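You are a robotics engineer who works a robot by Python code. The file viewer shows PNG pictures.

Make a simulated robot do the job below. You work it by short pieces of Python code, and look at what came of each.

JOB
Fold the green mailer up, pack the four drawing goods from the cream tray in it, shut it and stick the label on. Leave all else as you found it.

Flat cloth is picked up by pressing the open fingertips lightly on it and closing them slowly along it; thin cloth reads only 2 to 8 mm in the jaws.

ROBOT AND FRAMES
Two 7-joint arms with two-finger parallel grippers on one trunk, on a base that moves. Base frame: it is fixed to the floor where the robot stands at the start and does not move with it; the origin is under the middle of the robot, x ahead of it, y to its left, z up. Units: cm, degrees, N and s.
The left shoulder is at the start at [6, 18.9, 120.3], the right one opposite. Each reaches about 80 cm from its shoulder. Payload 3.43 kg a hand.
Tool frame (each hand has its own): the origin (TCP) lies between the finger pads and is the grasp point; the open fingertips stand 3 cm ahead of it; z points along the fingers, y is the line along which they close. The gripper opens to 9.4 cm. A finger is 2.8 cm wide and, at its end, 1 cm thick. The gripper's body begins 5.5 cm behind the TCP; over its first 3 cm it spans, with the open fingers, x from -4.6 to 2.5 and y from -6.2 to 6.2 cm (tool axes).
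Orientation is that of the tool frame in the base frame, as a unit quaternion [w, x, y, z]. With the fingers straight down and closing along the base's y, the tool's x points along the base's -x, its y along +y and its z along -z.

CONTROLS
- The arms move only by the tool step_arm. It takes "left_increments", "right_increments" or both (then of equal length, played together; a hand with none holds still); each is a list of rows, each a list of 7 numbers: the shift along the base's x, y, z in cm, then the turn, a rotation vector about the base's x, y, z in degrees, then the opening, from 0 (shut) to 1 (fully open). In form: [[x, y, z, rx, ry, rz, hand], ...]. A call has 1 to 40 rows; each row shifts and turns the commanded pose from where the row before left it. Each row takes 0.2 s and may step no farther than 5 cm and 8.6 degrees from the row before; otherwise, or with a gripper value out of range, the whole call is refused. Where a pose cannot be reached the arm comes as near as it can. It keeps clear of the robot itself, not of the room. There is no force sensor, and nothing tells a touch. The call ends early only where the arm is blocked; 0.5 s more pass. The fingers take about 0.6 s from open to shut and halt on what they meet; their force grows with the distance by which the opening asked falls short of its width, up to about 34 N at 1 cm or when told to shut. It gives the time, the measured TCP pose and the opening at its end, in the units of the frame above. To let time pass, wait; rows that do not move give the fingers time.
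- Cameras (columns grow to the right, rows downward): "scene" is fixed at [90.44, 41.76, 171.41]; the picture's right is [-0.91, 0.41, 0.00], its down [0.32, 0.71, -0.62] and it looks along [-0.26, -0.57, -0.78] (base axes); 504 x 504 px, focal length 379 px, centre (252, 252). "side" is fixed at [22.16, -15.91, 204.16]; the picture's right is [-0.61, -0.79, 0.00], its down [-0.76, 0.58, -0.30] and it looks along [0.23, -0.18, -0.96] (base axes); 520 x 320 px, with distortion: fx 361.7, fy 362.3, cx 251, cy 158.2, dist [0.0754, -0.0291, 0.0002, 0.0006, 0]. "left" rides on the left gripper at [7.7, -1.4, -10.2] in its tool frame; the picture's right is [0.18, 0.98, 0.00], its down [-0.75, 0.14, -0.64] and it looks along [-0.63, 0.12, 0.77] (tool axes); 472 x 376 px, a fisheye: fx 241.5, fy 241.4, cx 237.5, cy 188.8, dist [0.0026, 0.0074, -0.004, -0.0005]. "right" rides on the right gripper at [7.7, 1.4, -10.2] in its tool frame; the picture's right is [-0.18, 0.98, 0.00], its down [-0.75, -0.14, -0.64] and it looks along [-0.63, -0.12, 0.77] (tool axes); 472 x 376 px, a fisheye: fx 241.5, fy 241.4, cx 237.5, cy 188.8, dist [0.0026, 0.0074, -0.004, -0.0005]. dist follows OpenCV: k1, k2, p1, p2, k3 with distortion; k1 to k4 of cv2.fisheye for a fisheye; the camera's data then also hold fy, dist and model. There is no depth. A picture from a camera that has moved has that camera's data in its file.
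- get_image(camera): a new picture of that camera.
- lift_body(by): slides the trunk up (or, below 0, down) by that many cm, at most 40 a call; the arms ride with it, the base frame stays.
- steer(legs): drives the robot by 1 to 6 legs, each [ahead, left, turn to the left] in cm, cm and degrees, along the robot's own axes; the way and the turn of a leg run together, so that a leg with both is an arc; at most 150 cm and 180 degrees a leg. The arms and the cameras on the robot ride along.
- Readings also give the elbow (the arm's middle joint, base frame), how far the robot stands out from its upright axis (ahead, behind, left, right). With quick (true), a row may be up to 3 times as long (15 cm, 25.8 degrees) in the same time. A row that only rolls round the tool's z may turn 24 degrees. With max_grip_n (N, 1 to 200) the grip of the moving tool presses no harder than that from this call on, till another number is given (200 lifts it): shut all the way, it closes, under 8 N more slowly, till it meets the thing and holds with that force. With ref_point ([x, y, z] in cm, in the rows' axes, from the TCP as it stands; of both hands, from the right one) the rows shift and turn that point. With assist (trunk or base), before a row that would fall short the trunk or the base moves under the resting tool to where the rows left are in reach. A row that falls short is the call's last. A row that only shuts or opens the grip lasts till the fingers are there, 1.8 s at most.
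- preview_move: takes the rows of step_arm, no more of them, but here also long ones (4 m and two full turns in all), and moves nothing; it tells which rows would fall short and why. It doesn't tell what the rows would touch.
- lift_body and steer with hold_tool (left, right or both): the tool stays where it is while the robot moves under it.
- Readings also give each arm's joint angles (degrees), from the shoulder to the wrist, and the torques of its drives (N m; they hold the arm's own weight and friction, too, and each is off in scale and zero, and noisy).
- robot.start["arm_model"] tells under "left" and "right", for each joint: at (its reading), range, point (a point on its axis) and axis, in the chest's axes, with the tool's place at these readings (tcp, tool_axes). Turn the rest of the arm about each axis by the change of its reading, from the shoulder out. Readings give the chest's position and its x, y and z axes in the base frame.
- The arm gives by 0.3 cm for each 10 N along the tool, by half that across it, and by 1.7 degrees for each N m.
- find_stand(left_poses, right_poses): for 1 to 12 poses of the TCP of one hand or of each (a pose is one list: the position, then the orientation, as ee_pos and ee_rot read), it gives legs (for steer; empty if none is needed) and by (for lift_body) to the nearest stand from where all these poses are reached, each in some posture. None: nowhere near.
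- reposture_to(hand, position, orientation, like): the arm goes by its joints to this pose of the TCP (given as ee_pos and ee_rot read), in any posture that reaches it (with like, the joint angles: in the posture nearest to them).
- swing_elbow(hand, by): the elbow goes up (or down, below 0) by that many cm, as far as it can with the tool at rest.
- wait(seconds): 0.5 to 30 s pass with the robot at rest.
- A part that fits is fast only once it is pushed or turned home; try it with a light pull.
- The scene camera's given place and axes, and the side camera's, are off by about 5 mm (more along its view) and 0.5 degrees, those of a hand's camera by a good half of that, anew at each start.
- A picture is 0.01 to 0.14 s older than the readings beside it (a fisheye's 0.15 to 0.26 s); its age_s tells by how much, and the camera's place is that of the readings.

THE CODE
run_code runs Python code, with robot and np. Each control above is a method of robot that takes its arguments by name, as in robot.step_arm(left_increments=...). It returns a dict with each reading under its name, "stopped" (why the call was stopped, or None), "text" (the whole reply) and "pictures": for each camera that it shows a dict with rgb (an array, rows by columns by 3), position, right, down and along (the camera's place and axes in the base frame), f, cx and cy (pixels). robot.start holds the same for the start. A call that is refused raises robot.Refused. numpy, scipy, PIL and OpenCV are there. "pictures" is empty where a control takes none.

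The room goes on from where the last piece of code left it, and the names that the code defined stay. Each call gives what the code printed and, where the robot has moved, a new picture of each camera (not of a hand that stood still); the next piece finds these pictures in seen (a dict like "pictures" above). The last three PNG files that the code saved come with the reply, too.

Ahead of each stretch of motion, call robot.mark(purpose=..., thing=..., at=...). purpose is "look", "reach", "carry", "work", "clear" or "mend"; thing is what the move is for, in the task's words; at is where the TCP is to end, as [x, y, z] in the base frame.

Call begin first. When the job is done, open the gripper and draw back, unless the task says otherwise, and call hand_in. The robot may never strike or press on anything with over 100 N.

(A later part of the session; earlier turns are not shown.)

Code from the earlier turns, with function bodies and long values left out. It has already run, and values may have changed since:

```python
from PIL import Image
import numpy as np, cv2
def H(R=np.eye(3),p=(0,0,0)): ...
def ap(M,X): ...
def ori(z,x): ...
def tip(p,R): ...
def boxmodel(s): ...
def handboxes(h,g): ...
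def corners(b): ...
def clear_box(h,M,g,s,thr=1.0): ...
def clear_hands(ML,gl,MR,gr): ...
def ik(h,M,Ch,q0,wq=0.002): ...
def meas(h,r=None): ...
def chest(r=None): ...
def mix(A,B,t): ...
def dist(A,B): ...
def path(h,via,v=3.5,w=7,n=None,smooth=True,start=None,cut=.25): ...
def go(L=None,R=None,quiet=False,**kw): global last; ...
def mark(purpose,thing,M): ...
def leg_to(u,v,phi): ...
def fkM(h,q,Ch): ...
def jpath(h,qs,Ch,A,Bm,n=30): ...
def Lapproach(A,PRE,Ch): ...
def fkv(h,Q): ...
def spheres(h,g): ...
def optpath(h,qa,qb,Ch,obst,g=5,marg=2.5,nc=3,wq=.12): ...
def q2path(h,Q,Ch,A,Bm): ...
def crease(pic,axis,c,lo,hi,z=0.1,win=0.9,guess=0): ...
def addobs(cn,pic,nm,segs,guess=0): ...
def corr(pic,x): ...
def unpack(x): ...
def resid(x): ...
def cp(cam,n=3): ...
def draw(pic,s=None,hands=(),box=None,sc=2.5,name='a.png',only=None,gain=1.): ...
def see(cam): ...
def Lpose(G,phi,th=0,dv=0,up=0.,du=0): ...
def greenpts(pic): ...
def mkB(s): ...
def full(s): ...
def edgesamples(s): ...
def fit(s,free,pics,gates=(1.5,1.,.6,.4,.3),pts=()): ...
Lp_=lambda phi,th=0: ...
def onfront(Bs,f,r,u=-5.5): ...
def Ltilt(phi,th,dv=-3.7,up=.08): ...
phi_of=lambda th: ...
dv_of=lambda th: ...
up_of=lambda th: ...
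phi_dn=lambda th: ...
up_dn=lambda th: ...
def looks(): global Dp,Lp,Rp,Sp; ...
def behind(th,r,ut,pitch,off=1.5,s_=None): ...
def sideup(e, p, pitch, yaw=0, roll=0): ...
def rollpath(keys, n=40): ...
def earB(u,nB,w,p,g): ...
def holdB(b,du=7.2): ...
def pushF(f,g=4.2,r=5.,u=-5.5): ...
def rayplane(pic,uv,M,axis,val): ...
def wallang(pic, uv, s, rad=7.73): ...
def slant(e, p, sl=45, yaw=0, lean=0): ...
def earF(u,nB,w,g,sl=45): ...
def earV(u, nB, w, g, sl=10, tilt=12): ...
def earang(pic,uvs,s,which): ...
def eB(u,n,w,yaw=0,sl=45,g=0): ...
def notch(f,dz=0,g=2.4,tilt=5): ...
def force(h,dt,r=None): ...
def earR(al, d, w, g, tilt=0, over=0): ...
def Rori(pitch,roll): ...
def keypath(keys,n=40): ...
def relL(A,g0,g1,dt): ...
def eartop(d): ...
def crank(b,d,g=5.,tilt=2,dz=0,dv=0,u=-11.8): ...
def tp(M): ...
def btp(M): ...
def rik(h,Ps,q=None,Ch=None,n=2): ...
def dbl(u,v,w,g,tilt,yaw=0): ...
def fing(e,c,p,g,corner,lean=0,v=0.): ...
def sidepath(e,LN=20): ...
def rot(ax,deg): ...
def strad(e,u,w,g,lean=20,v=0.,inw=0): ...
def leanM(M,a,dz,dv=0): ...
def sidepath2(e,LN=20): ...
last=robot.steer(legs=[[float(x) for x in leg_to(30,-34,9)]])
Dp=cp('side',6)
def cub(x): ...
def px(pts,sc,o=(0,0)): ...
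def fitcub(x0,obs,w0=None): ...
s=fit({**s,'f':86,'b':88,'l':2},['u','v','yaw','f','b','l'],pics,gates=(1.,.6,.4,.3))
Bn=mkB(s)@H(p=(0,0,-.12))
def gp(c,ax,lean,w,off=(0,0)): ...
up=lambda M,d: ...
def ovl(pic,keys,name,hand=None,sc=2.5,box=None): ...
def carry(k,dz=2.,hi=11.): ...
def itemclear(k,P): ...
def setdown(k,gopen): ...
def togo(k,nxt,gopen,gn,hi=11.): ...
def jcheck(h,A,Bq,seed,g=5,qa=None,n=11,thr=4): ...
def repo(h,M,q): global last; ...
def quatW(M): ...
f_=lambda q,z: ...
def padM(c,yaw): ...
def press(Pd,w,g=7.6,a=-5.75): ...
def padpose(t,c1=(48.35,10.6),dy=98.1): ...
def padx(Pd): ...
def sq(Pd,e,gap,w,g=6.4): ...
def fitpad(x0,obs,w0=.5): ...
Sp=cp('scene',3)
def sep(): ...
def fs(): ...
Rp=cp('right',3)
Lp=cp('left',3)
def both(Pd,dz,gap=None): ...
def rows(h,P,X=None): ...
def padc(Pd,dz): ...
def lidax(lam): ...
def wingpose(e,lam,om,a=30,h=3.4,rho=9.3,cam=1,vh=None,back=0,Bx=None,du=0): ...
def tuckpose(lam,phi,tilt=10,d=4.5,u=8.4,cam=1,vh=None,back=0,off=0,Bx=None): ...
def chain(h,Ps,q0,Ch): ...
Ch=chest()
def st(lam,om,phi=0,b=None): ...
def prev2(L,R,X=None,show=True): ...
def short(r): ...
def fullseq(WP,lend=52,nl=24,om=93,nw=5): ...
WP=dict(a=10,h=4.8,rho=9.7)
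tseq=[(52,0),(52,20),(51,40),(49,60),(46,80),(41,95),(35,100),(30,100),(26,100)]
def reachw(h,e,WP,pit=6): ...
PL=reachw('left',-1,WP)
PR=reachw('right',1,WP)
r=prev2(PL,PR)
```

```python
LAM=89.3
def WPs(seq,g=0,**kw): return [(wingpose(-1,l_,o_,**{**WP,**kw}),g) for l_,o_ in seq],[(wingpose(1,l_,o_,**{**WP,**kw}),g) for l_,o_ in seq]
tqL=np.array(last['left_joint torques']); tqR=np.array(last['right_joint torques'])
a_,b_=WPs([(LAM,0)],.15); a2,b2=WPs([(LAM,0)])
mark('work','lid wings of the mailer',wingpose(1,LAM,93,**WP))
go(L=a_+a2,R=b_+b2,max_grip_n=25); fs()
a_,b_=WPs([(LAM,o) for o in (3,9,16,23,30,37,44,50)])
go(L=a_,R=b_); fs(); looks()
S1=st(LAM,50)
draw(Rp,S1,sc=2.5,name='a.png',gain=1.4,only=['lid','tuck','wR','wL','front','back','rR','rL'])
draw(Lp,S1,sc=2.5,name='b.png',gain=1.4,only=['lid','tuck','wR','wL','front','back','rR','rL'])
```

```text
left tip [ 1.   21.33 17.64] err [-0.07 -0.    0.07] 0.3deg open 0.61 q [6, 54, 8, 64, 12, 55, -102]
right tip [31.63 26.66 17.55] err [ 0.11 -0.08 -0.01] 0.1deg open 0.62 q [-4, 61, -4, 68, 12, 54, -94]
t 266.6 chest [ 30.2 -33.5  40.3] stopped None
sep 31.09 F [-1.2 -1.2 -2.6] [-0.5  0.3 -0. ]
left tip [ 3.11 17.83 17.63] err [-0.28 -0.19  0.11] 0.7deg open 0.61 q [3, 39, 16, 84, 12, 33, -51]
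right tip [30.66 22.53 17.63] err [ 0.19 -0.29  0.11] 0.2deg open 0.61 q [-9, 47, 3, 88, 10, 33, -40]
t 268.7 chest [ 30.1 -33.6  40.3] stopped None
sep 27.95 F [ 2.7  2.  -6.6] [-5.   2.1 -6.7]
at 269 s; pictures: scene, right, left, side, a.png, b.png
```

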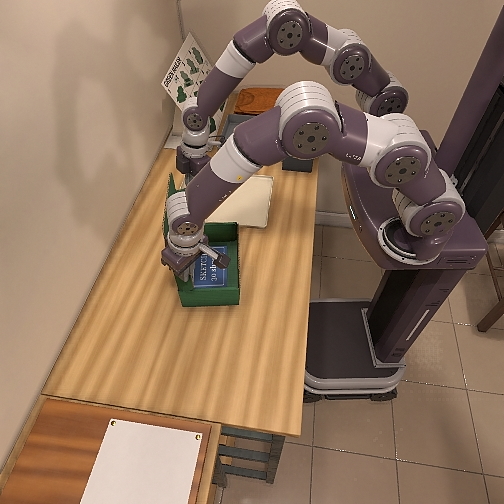

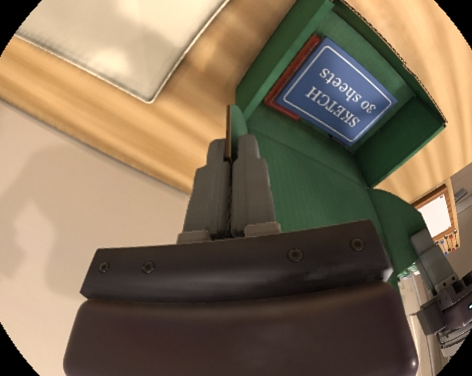

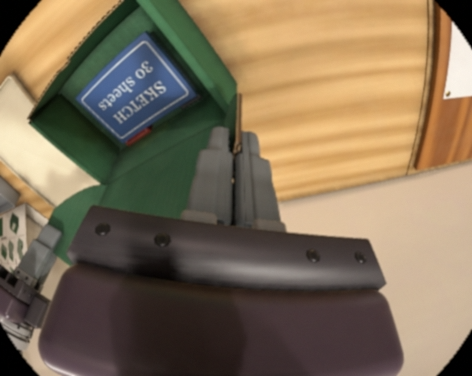

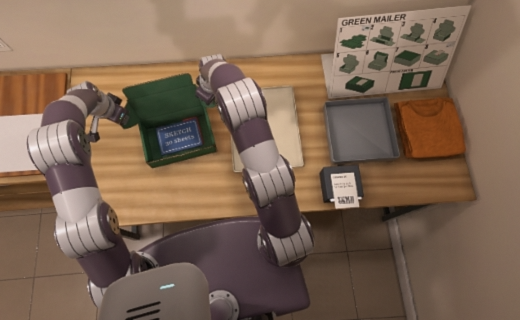

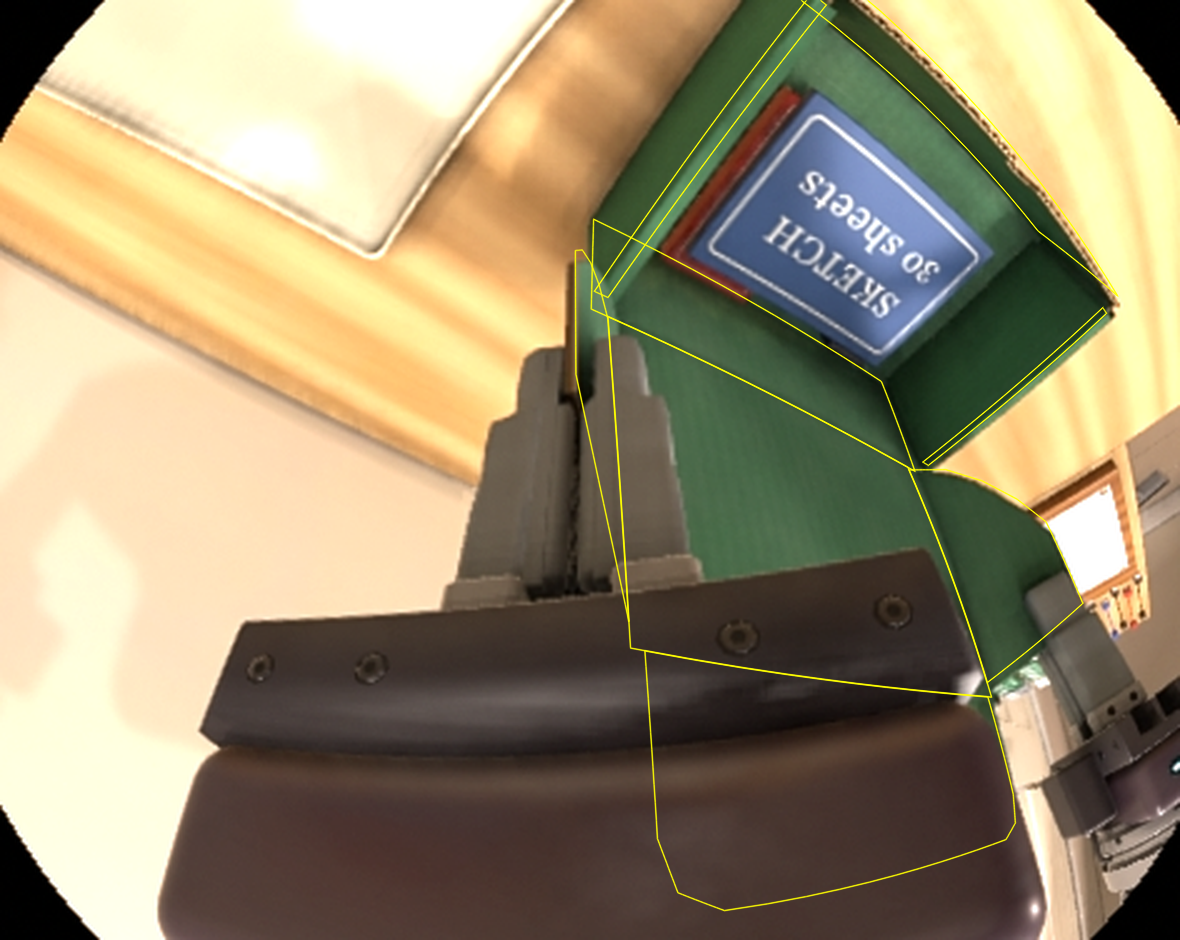

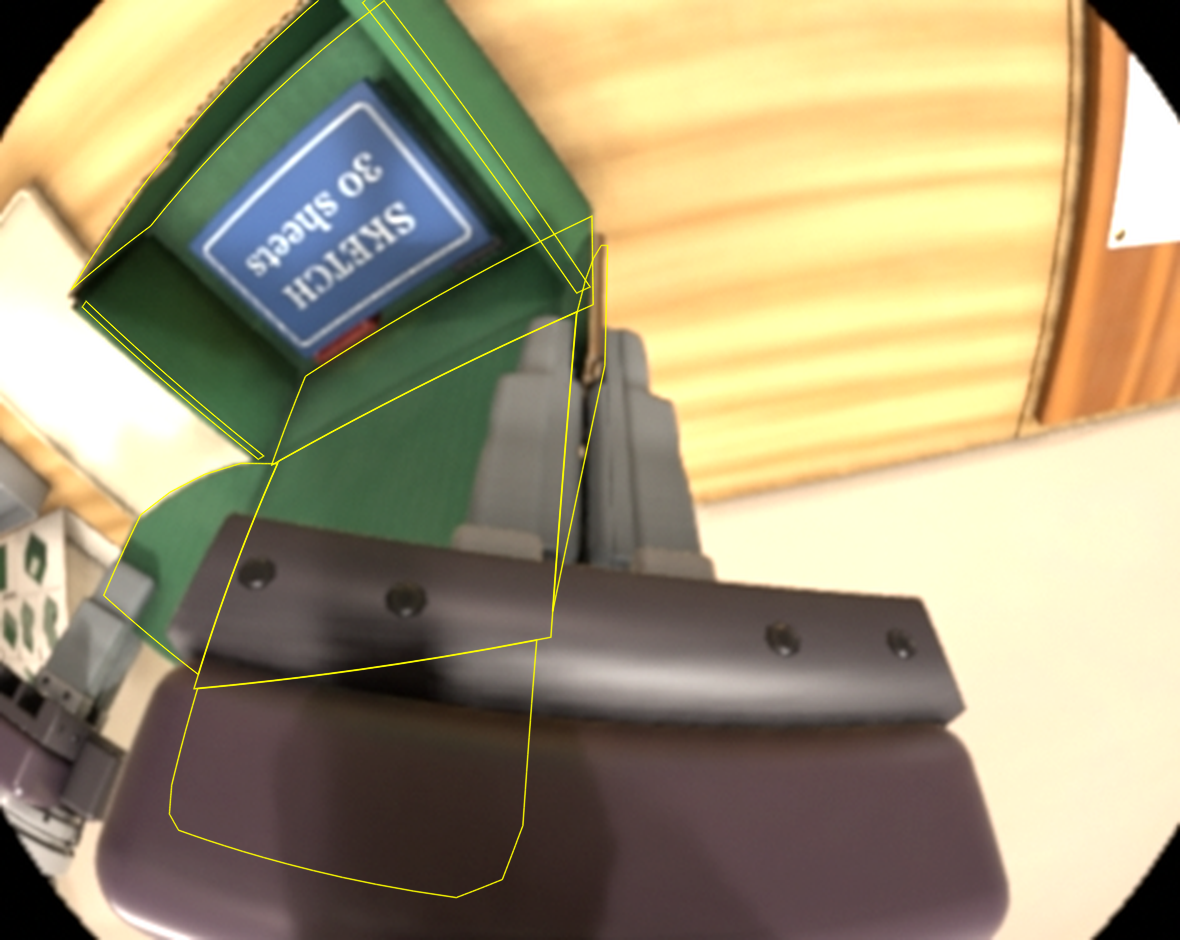

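```python
a_,b_=WPs([(LAM,o) for o in (55,62,69,76,83,89,94,97)])
go(L=a_,R=b_); fs(); looks()
print(btp(meas('left')),btp(meas('right')))
S1=st(LAM,94)
draw(Rp,S1,sc=2.5,name='a.png',gain=1.4,only=['lid','tuck','wR','wL','front','back','rR','rL'])
draw(Lp,S1,sc=2.5,name='b.png',gain=1.4,only=['lid','tuck','wR','wL','front','back','rR','rL'])
a_,b_=WPs([(l_,97) for l_ in np.linspace(LAM,52,25)[1:]]); r=prev2(a_,b_)
```

```text
left tip [ 7.   17.39 17.69] err [-0.2  -0.19  0.18] 0.4deg open 0.61 q [-6, 36, 17, 88, -6, 28, 19]
right tip [27.02 20.91 17.62] err [-0.03 -0.18  0.11] 0.3deg open 0.63 q [-18, 46, 4, 88, -8, 32, 30]
t 270.8 chest [ 30.3 -33.5  40.4] stopped None
sep 20.32 F [ 2.2  1.8 -9.5] [-2.7  0.5 -2.3]
[-10.3    3.1   17.69] [10.02  3.06 17.62]
left hand would fall short: row 24 (row 24: joint 3, 7 at its end (1 is at the shoulder); short by 0.5 cm and 2.0 degrees; another posture of the arm reaches the last pose; with assist the robot looks for a place from which the rows are in reach)
at 271 s; pictures: scene, right, left, side, a.png, b.png
```

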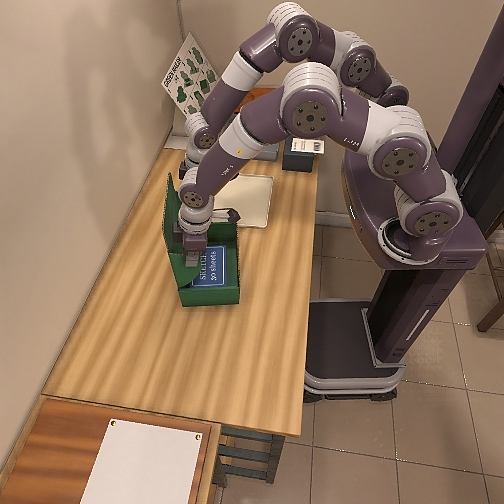

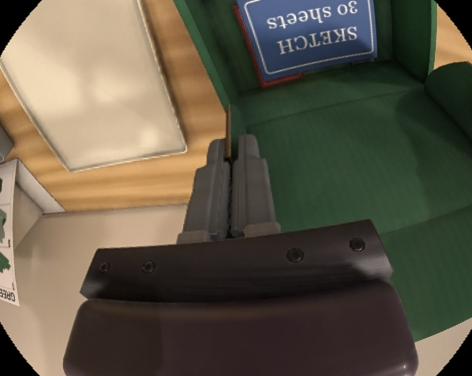

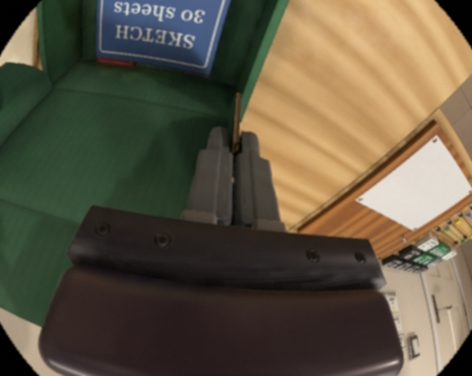

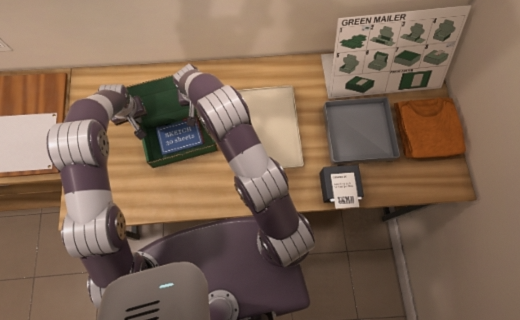

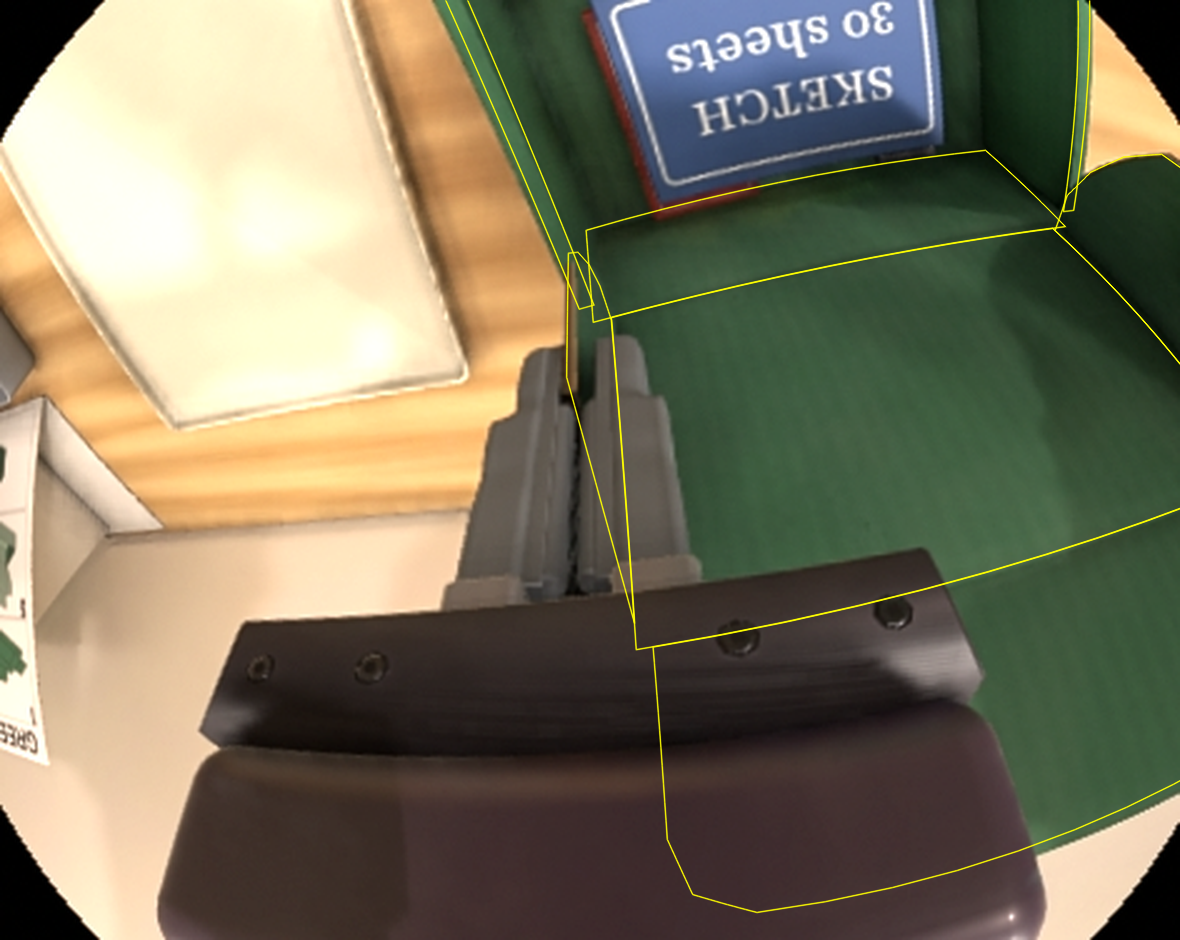

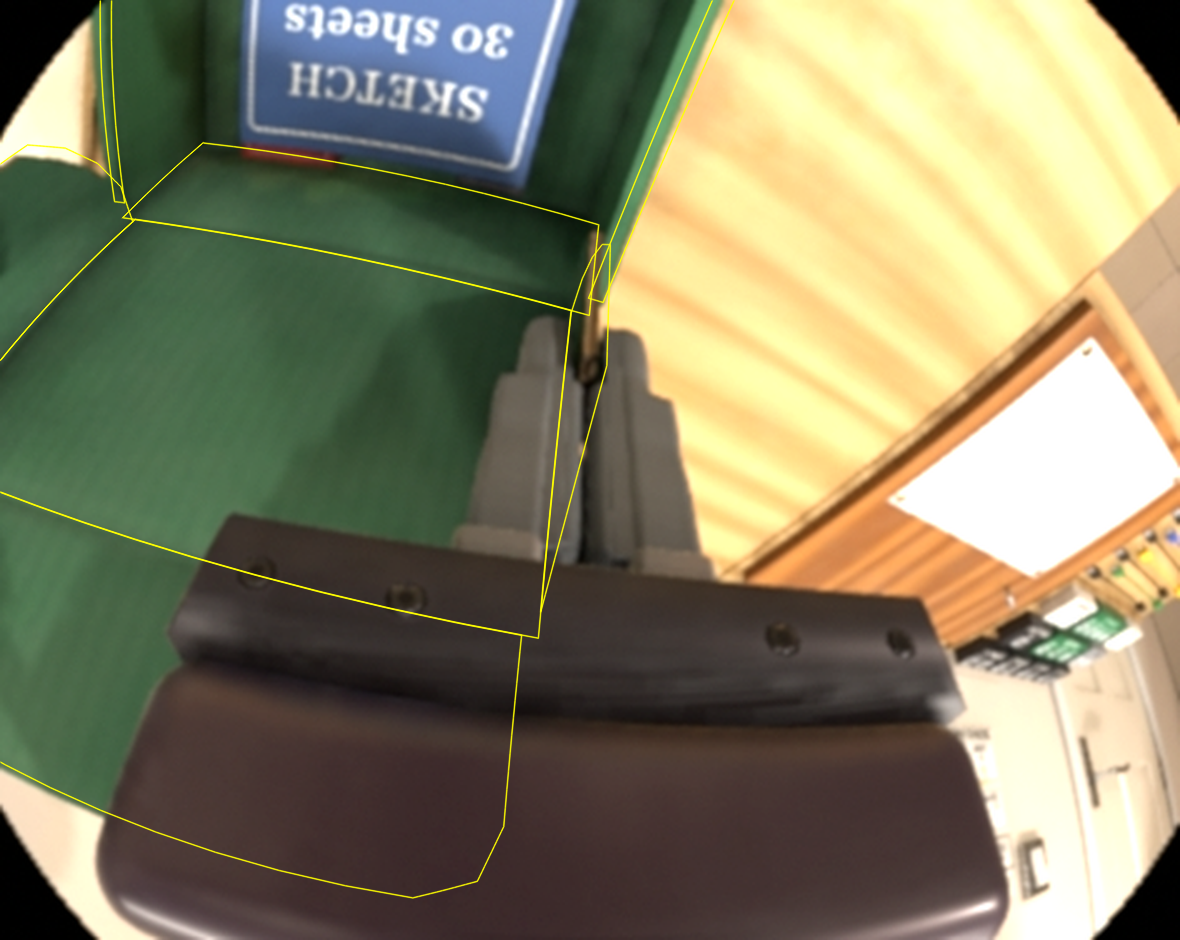

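```python
mark('work','lid of the mailer',wingpose(1,54,96,**WP))
a_,b_=WPs([(l_,97) for l_ in (87.5,84.5,81,77.5,74.5,72,70)])
go(L=a_,R=b_); fs(); looks()
print(btp(meas('left')),btp(meas('right')))
S1=st(70,96)
draw(Rp,S1,sc=2.5,name='a.png',gain=1.6,only=['lid','tuck','wR','wL','front','back','rR','rL'])
draw(Lp,S1,sc=2.5,name='b.png',gain=1.6,only=['lid','tuck','wR','wL','front','back','rR','rL'])
a_,b_=WPs([(l_,97) for l_ in np.linspace(70,53.5,12)[1:]]); r=prev2(a_,b_)
```

```text
left tip [ 7.58 14.7  15.61] err [-0.14 -0.02  0.26] 0.5deg open 0.61 q [-8, 4, 69, 77, -84, 6, 99]
right tip [27.48 17.91 15.53] err [-0.09 -0.33  0.18] 0.4deg open 0.61 q [-22, 16, 53, 82, -86, 12, 112]
t 272.5 chest [ 30.2 -33.7  40.3] stopped None
sep 20.16 F [ -1.5  17.3 -28.5] [ -5.3   9.6 -14.7]
[-10.21   0.34  15.61] [ 9.95  0.03 15.53]
every row is in reach
at 273 s; pictures: scene, right, left, side, a.png, b.png
```

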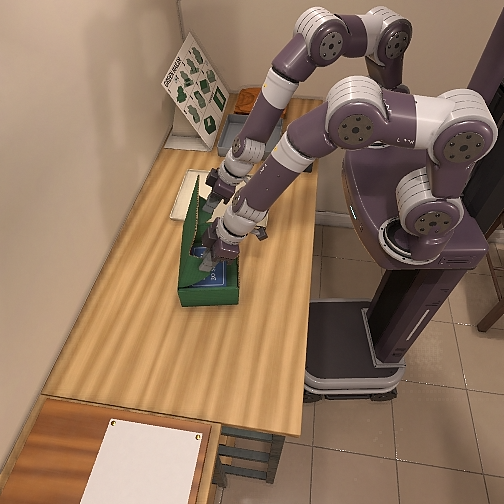

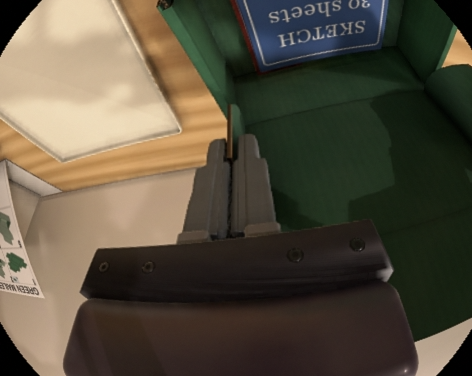

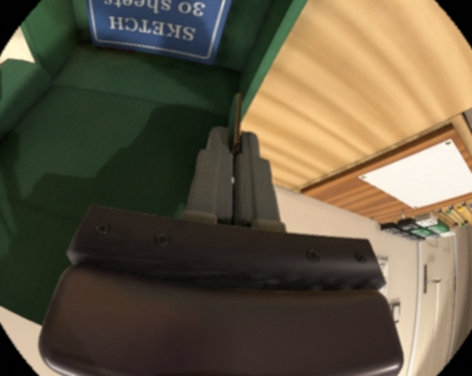

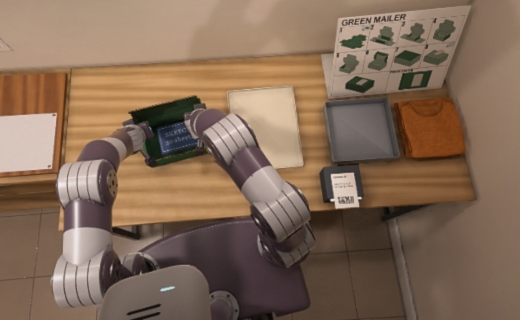

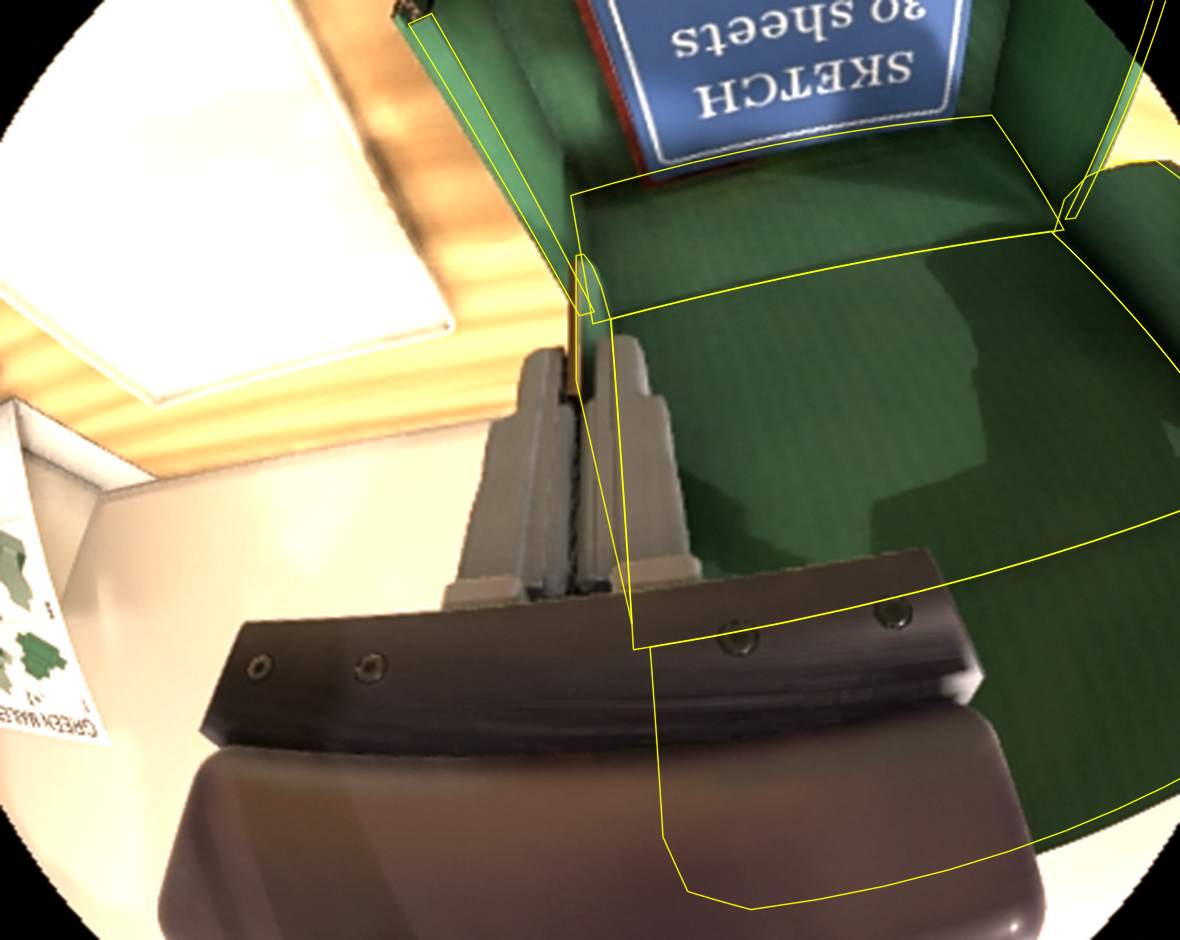

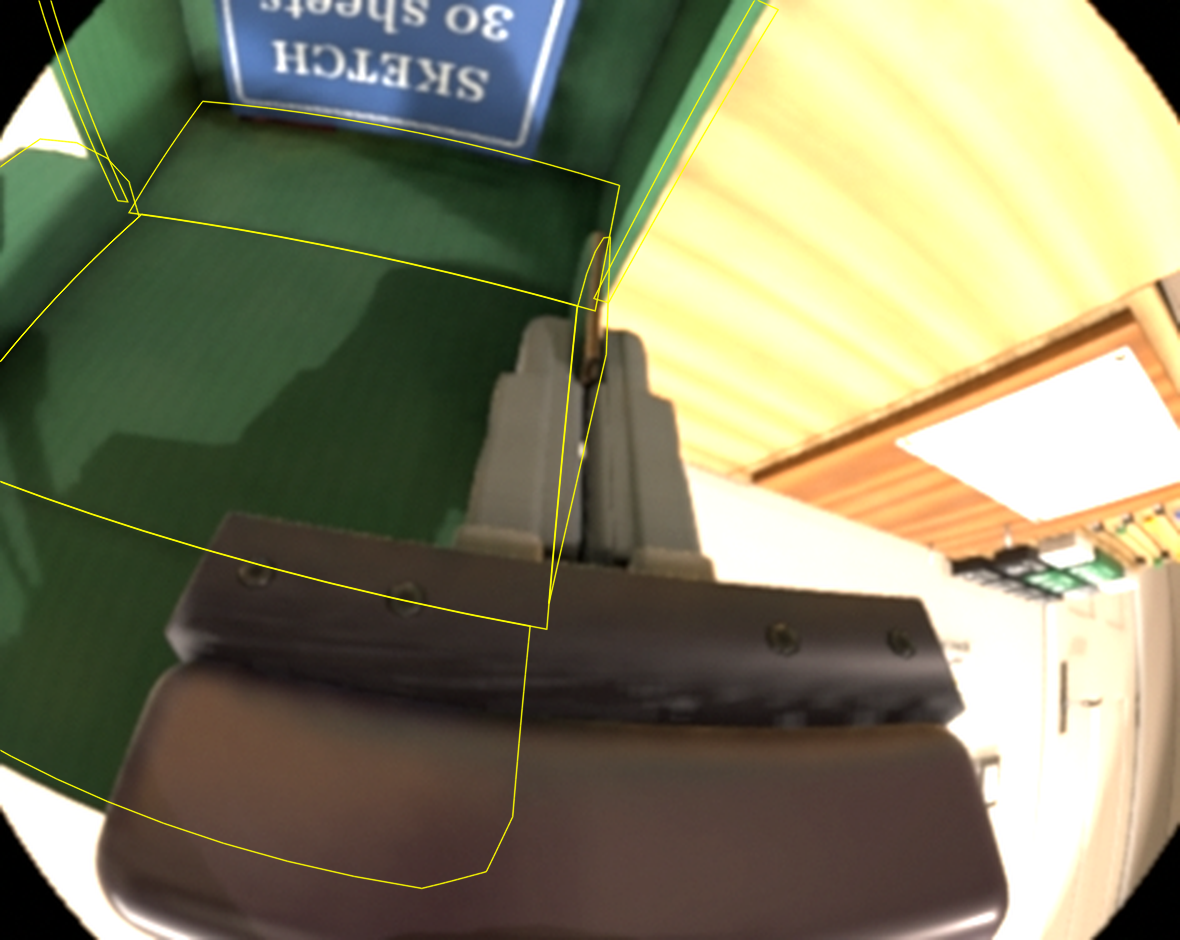

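```python
def crop(pic,box,sc,name,gain=1.,gamma=1.):
    im=np.clip((pic['rgb']/255.)**gamma*255*gain,0,255).astype(np.uint8); Image.fromarray(im).crop(box).resize((int((box[2]-box[0])*sc),int((box[3]-box[1])*sc)),Image.LANCZOS).save(name)
Rp=cp('right',8); Lp=cp('left',8); Sp=cp('scene',8)
crop(Rp,(372,0,472,130),8,'a.png',1.3,.6); crop(Lp,(0,0,110,130),8,'b.png',1.3,.6)
S1=st(70,96); S1.pop('B'); S2=fit(S1,['u','v','yaw','b','l','f'],[Sp,Dp,Rp,Lp])
draw(Sp,full(S2),sc=6,box=(160,160,270,320),name='c.png',gain=1.5)
```

```text
{'u': 17.56, 'v': 17.22, 'yaw': 12.79, 'b': 72.92, 'l': 47.21, 'f': 74.46} n [(223, 419), (144, 353), (436, 556), (396, 611)] med 0.84
at 273 s; pictures: a.png, b.png, c.png
```

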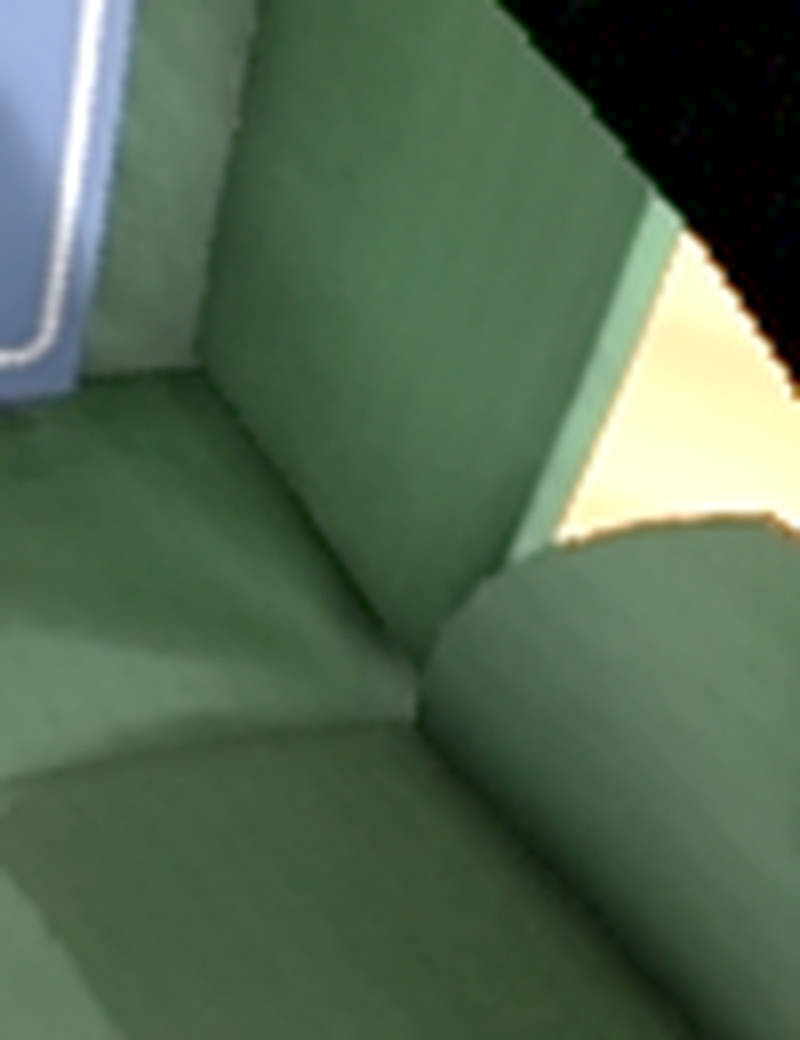

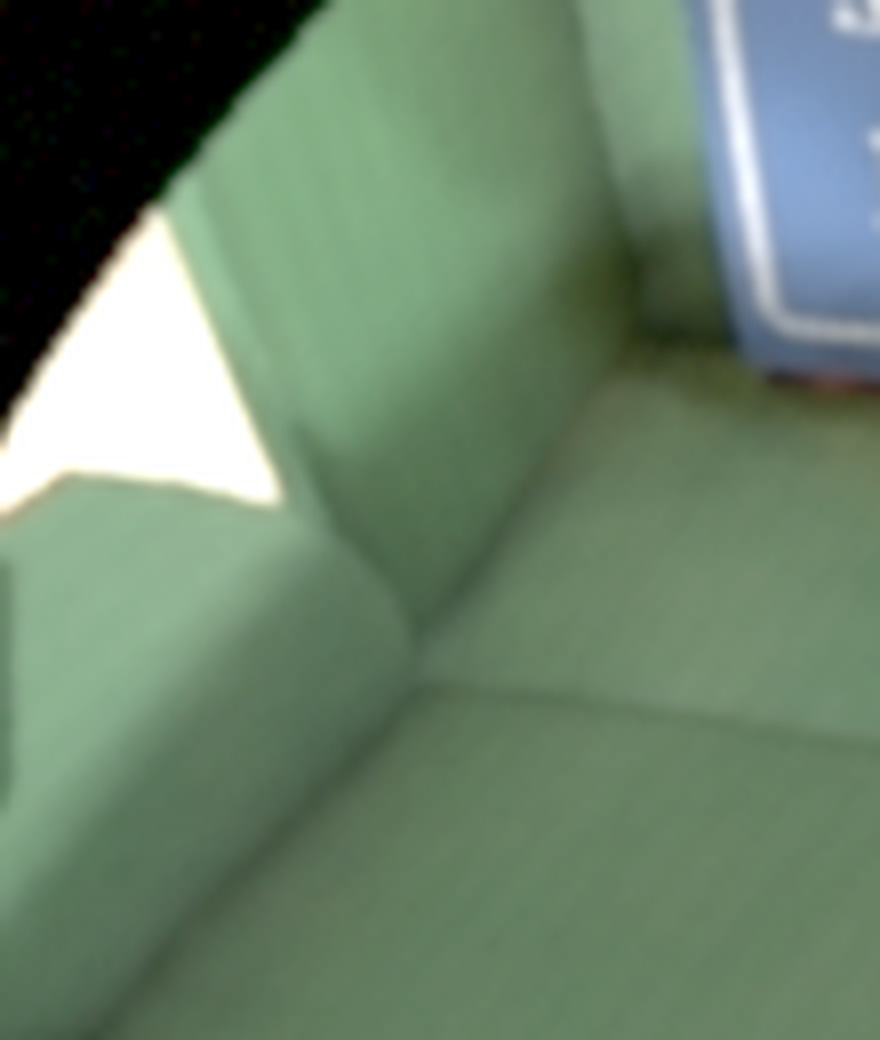

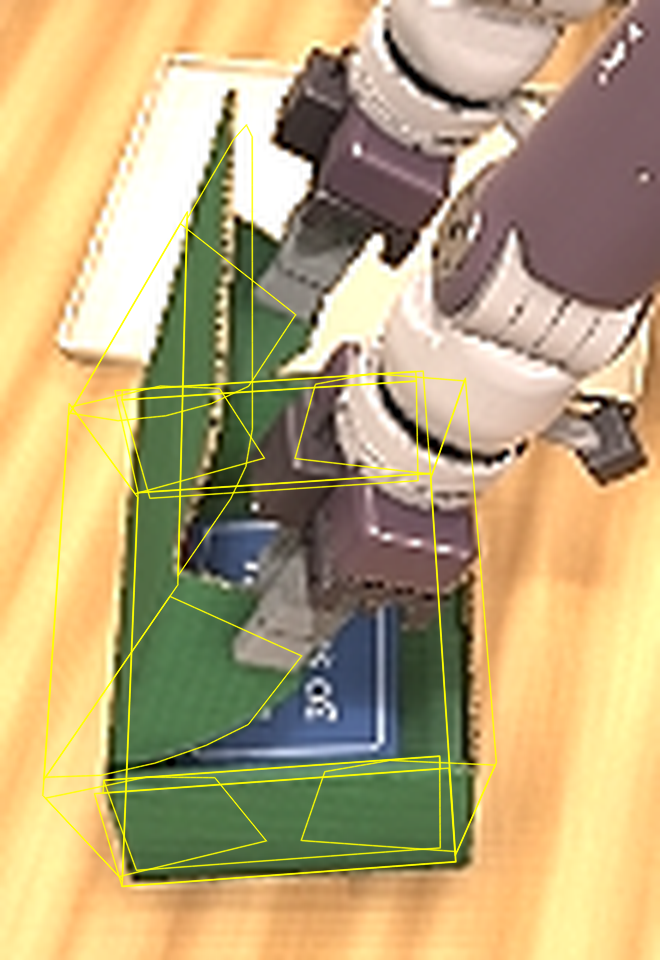

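```python
a_,b_=WPs([(l_,o_) for l_,o_ in zip(np.linspace(70,53.5,11)[1:],np.linspace(97,95,10))])
a_=[(up(M,.12),g) for M,g in a_]; b_=[(up(M,.12),g) for M,g in b_]
r=prev2(a_,b_); assert 'every row' in r['text']
go(L=a_,R=b_); looks()
print(btp(meas('left')),btp(meas('right')))
S1=st(53.5,95)
draw(Rp,S1,sc=2.5,name='a.png',gain=1.6,only=['lid','tuck','wR','wL','front','back','rR','rL'])
draw(Lp,S1,sc=2.5,name='b.png',gain=1.6,only=['lid','tuck','wR','wL','front','back','rR','rL'])
draw(Sp,S1,sc=6,box=(160,160,270,320),name='c.png',gain=1.5)
```

```text
every row is in reach
left tip [ 7.85 12.61 13.25] err [ 0.02 -0.28  0.3 ] 0.8deg open 0.62 q [-11, -9, 95, 72, -157, 26, 172]
right tip [28.11 16.29 13.04] err [ 0.05 -0.18  0.1 ] 0.4deg open 0.61 q [-27, 0, 90, 66, -133, 27, 159]
t 274.8 chest [ 30.2 -33.8  40. ] stopped None
[-10.31  -1.76  13.25] [10.28 -1.68 13.04]
at 275 s; pictures: scene, right, left, side, a.png, b.png, c.png
```

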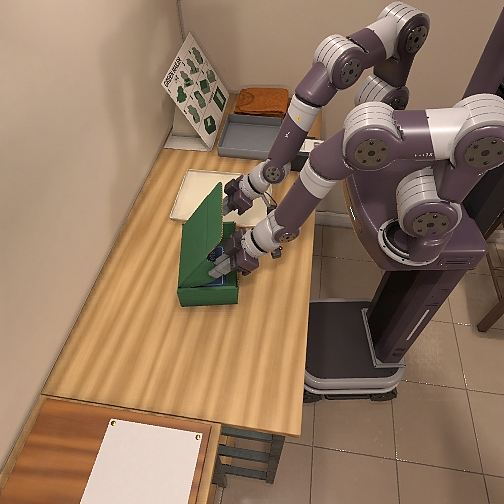

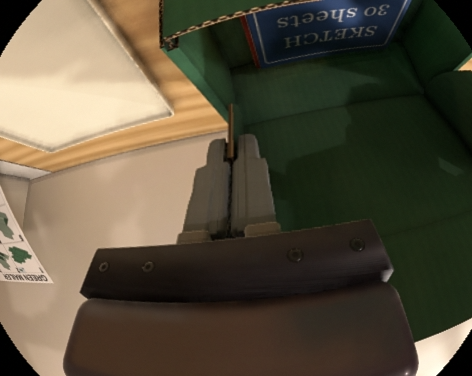

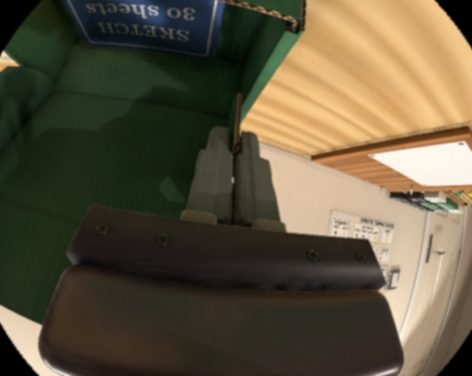

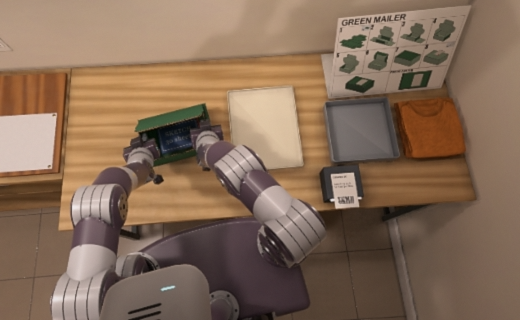

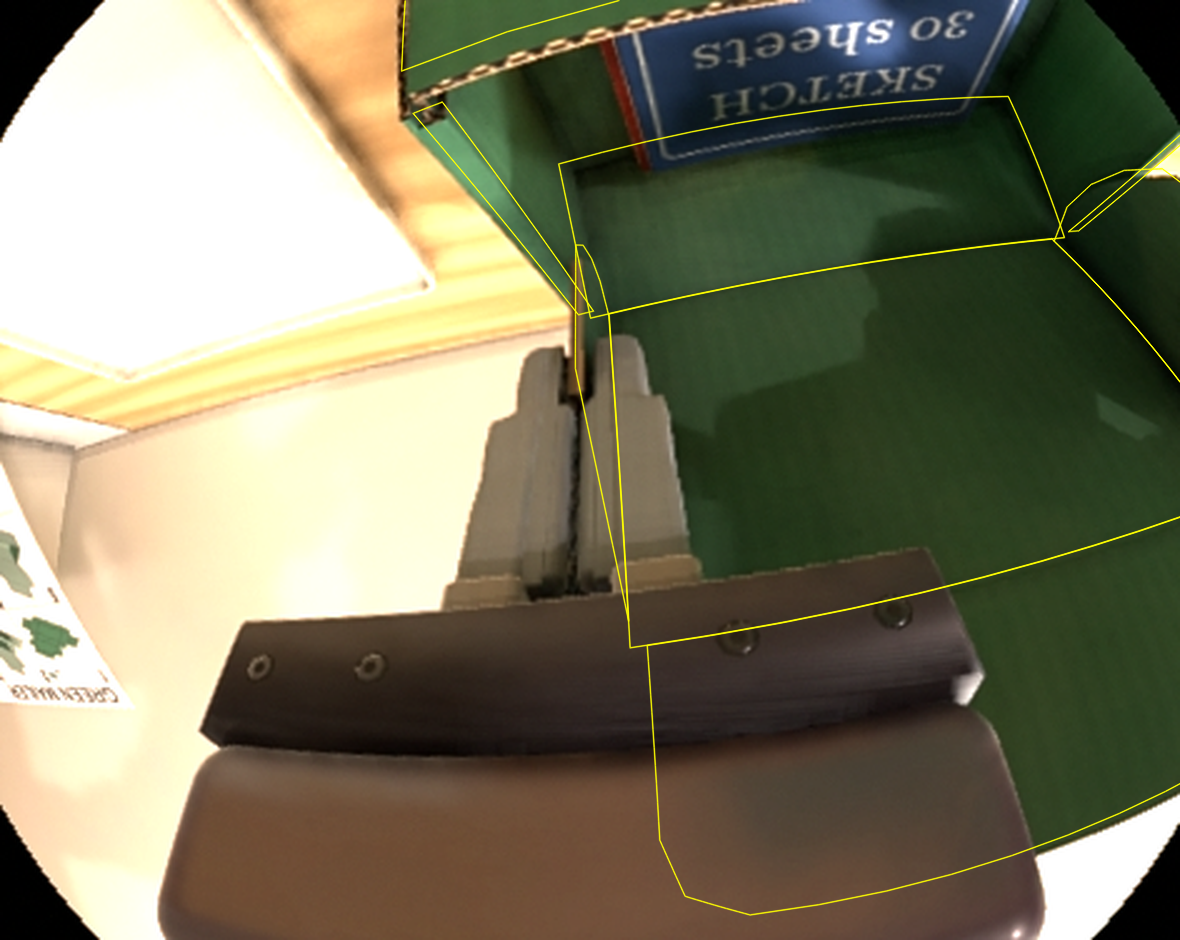

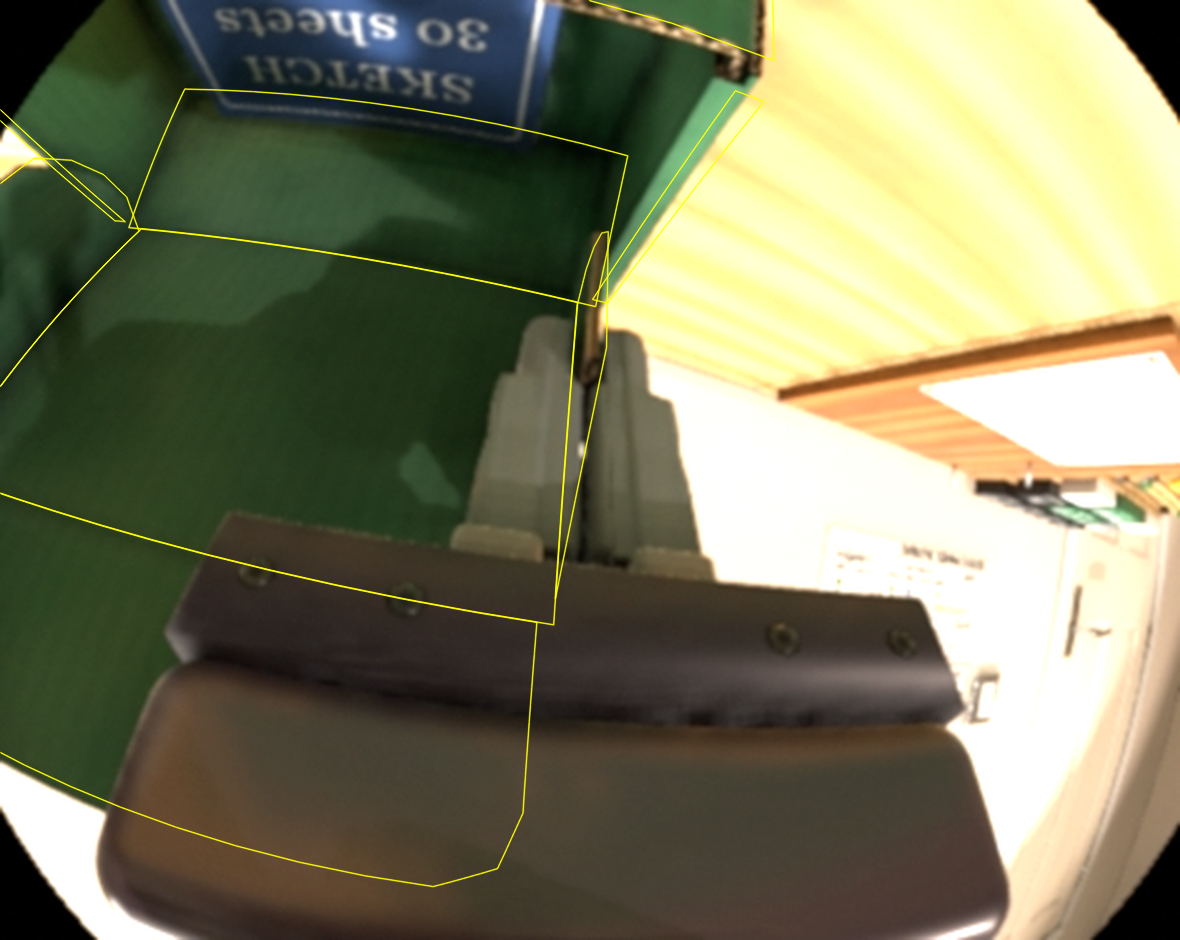

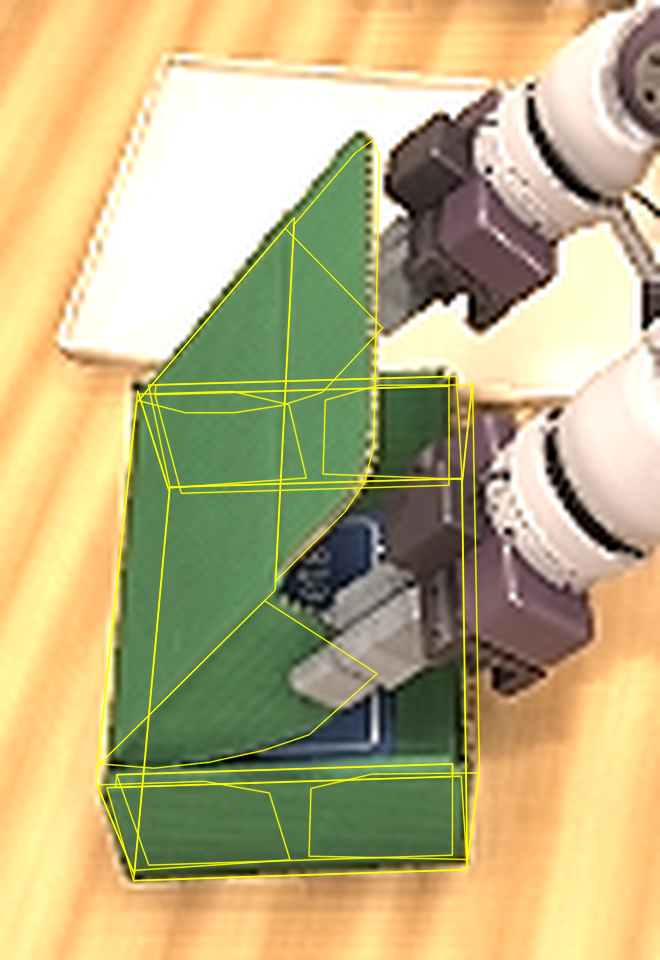

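```python
s0=dict(s)
s=dict(s); s.update(l=180-53.8-s['b'],wL=94,wR=92,t=0)
TP=dict(tilt=12,d=4.4,u=8.3,cam=1)
A_=up(wingpose(1,53.5,94,**WP,back=4.2),.1)
B_=tuckpose(53.8,0,**TP,back=4.2)
qb=jcheck('right',A_,B_,[10,72,8,77,-103,-102,164],g=2.2,thr=3,n=13)
```

```text
[ -29.  -11.   90.   77. -131.   27.  158.] [  14.   81.    2.   68. -106. -109.  171.] 0.001
0.0 [28.6  13.48 15.81] [ 0.1 -0.7 -0.7] [-0.1  0.7 -0.7] [('f-', 'wR', 1.7), ('f+', 'wR', 1.9)] 7.3
0.1 [28.3  13.13 13.34] [-0.  -0.8 -0.6] [-0.1  0.6 -0.8] [('f-', 'wR', 0.7), ('f+', 'wR', 1.4)] 7.2
0.2 [27.66 12.56 11.41] [-0.1 -0.9 -0.4] [-0.2  0.4 -0.9] [('f-', 'wR', 0.7), ('motor', 'tuck', 1.7)] 7.1
0.2 [26.73 11.95 10.1 ] [-0.2 -1.  -0.2] [-0.2  0.3 -0.9] [('motor', 'tuck', 0.6), ('wrist', 'tuck', 0.7)] 7.0
0.3 [25.61 11.44  9.46] [-0.2 -1.  -0.1] [-0.3  0.1 -0.9] [('wrist', 'tuck', -0.3), ('body', 'tuck', 0.1)] 7.2
0.4 [24.46 11.18  9.5 ] [-0.3 -1.   0.1] [-0.5  0.  -0.9] [('body', 'tuck', -0.6), ('wrist', 'tuck', -0.2)] 7.6
0.5 [23.45 11.22 10.19] [-0.3 -0.9  0.3] [-0.6 -0.1 -0.8] [('body', 'tuck', -1.2), ('motor', 'wR', -0.7)] 8.5
0.6 [22.8  11.6  11.49] [-0.2 -0.8  0.5] [-0.7 -0.2 -0.7] [('body', 'tuck', -2.0), ('body', 'lid', -0.9)] 8.4
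0.7 [22.69 12.28 13.28] [-0.2 -0.8  0.6] [-0.8 -0.2 -0.6] [('body', 'tuck', -1.4), ('body', 'lid', -0.9)] 8.3
0.8 [23.3  13.18 15.46] [-0.1 -0.7  0.7] [-0.9 -0.3 -0.4] [('F+', 'wR', -0.2), ('F+', 'lid', 0.3)] 9.0
0.8 [24.74 14.14 17.87] [ 0.  -0.6  0.8] [-0.9 -0.3 -0.2] [('F+', 'lid', -0.4), ('F+', 'tuck', -0.2)] 10.6
0.9 [27.1  15.01 20.35] [ 0.2 -0.6  0.8] [-1.  -0.3 -0. ] [('f+', 'tuck', -0.3), ('f+', 'lid', 0.1)] 13.4
1.0 [30.39 15.6  22.75] [ 0.3 -0.5  0.8] [-0.9 -0.3  0.2] [('f+', 'tuck', 2.2), ('f-', 'tuck', 2.2)] 16.4
at 275 s; pictures: none, as the robot has not moved
```

```python
TP=dict(tilt=10,d=4.4,u=8.3,cam=1)
A_=H(p=Bn[:3,:3]@[.8,0,.1])@wingpose(1,53.5,94,**WP,back=4.0)
B_=tuckpose(53.8,5,**TP,back=4.0,off=.35)
qa=ik('right',A_,chest(),np.array(last['right_joint angles']))[0]; qb,e_=ik('right',B_,chest(),np.array([10,68,14,72,-105,-100,160.])); print(qa.round(),qb.round(),e_)
ts=np.linspace(0,1,17)
D_=np.array([19,-14,0,4,0,0,0.])
Qj=[qa+(qb-qa)*t+D_*np.sin(np.pi*t)**.9 for t in ts]
Pm=q2path('right',Qj,chest(),A_,B_)
for t,M in zip(ts,Pm): print(round(t,2),btp(M),M[:3,2].round(1),sorted(clear_box('right',M,2.6,full(s),3),key=lambda c:c[2])[:2],clear_hands(meas('left'),.6,M,2.6), 'minw',min(ap(M,corners(b))[:,2].min() for b in handboxes('right',2.6).values()).round(1))
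print([ (round(dist(a,b)[0],1),round(dist(a,b)[1],1)) for a,b in zip(Pm[:-1],Pm[1:])])
```

```text
[ -27.  -12.   91.   77. -134.   27.  159.] [  14.   75.   11.   65. -106. -107.  166.] 0.0003650476957699991
0.0 [11.08 -4.39 15.67] [-0.1  0.7 -0.7] [('f+', 'wR', 1.3), ('f-', 'wR', 2.3)] 8.1 minw 14.6
0.06 [13.88 -3.19 15.73] [-0.1  0.7 -0.8] [('f+', 'wR', 1.1), ('body', 'tuck', 1.5)] 10.8 minw 14.6
0.12 [16.08 -2.39 15.8 ] [-0.1  0.6 -0.8] [('body', 'tuck', 0.9), ('f+', 'wR', 2.9)] 13.3 minw 14.6
0.19 [17.86 -1.79 16.04] [-0.1  0.5 -0.8] [('body', 'tuck', 2.3)] 14.3 minw 14.8
0.25 [19.21 -1.3  16.44] [-0.2  0.4 -0.9] [] 15.8 minw 15.2
0.31 [20.14 -0.88 16.98] [-0.3  0.4 -0.9] [] 17.4 minw 15.7
0.38 [20.64 -0.48 17.64] [-0.3  0.3 -0.9] [] 19.1 minw 16.4
0.44 [20.75 -0.11 18.37] [-0.4  0.3 -0.8] [] 20.8 minw 17.2
0.5 [20.48  0.23 19.16] [-0.5  0.2 -0.8] [] 22.5 minw 17.6
0.56 [19.88  0.5  19.95] [-0.6  0.2 -0.7] [] 23.0 minw 18.2
0.62 [19.02  0.67 20.73] [-0.7  0.1 -0.7] [] 22.5 minw 18.7
0.69 [17.95  0.69 21.46] [-0.8  0.1 -0.6] [] 21.9 minw 19.2
0.75 [16.77  0.52 22.1 ] [-0.9 -0.  -0.4] [] 21.1 minw 19.7
0.81 [15.55  0.12 22.62] [-0.9 -0.1 -0.3] [] 19.9 minw 19.3
0.88 [14.39 -0.55 22.98] [-1.  -0.1 -0.2] [] 18.8 minw 18.4
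0.94 [13.35 -1.5  23.15] [-1.  -0.2 -0. ] [] 17.7 minw 17.3
1.0 [12.24 -2.85 22.92] [-0.9 -0.3  0.1] [('f-', 'tuck', 2.1), ('f+', 'tuck', 2.3)] 16.2 minw 13.7
[(np.float64(3.1), np.float64(9.5)), (np.float64(2.5), np.float64(9.0)), (np.float64(2.1), np.float64(8.7)), (np.float64(1.7), np.float64(8.4)), (np.float64(1.4), np.float64(8.2)), (np.float64(1.1), np.float64(8.0)), (np.float64(0.9), np.float64(8.0)), (np.float64(0.8), np.float64(8.0)), (np.float64(0.8), np.float64(8.1)), (np.float64(0.8), np.float64(8.3)), (np.float64(0.9), np.float64(8.6)), (np.float64(1.0), np.float64(8.9)), (np.float64(1.1), np.float64(9.1)), (np.float64(1.1), np.float64(9.4)), (np.float64(1.3), np.float64(9.6)), (np.float64(1.8), np.float64(10.0))]
at 275 s; pictures: none, as the robot has not moved
```

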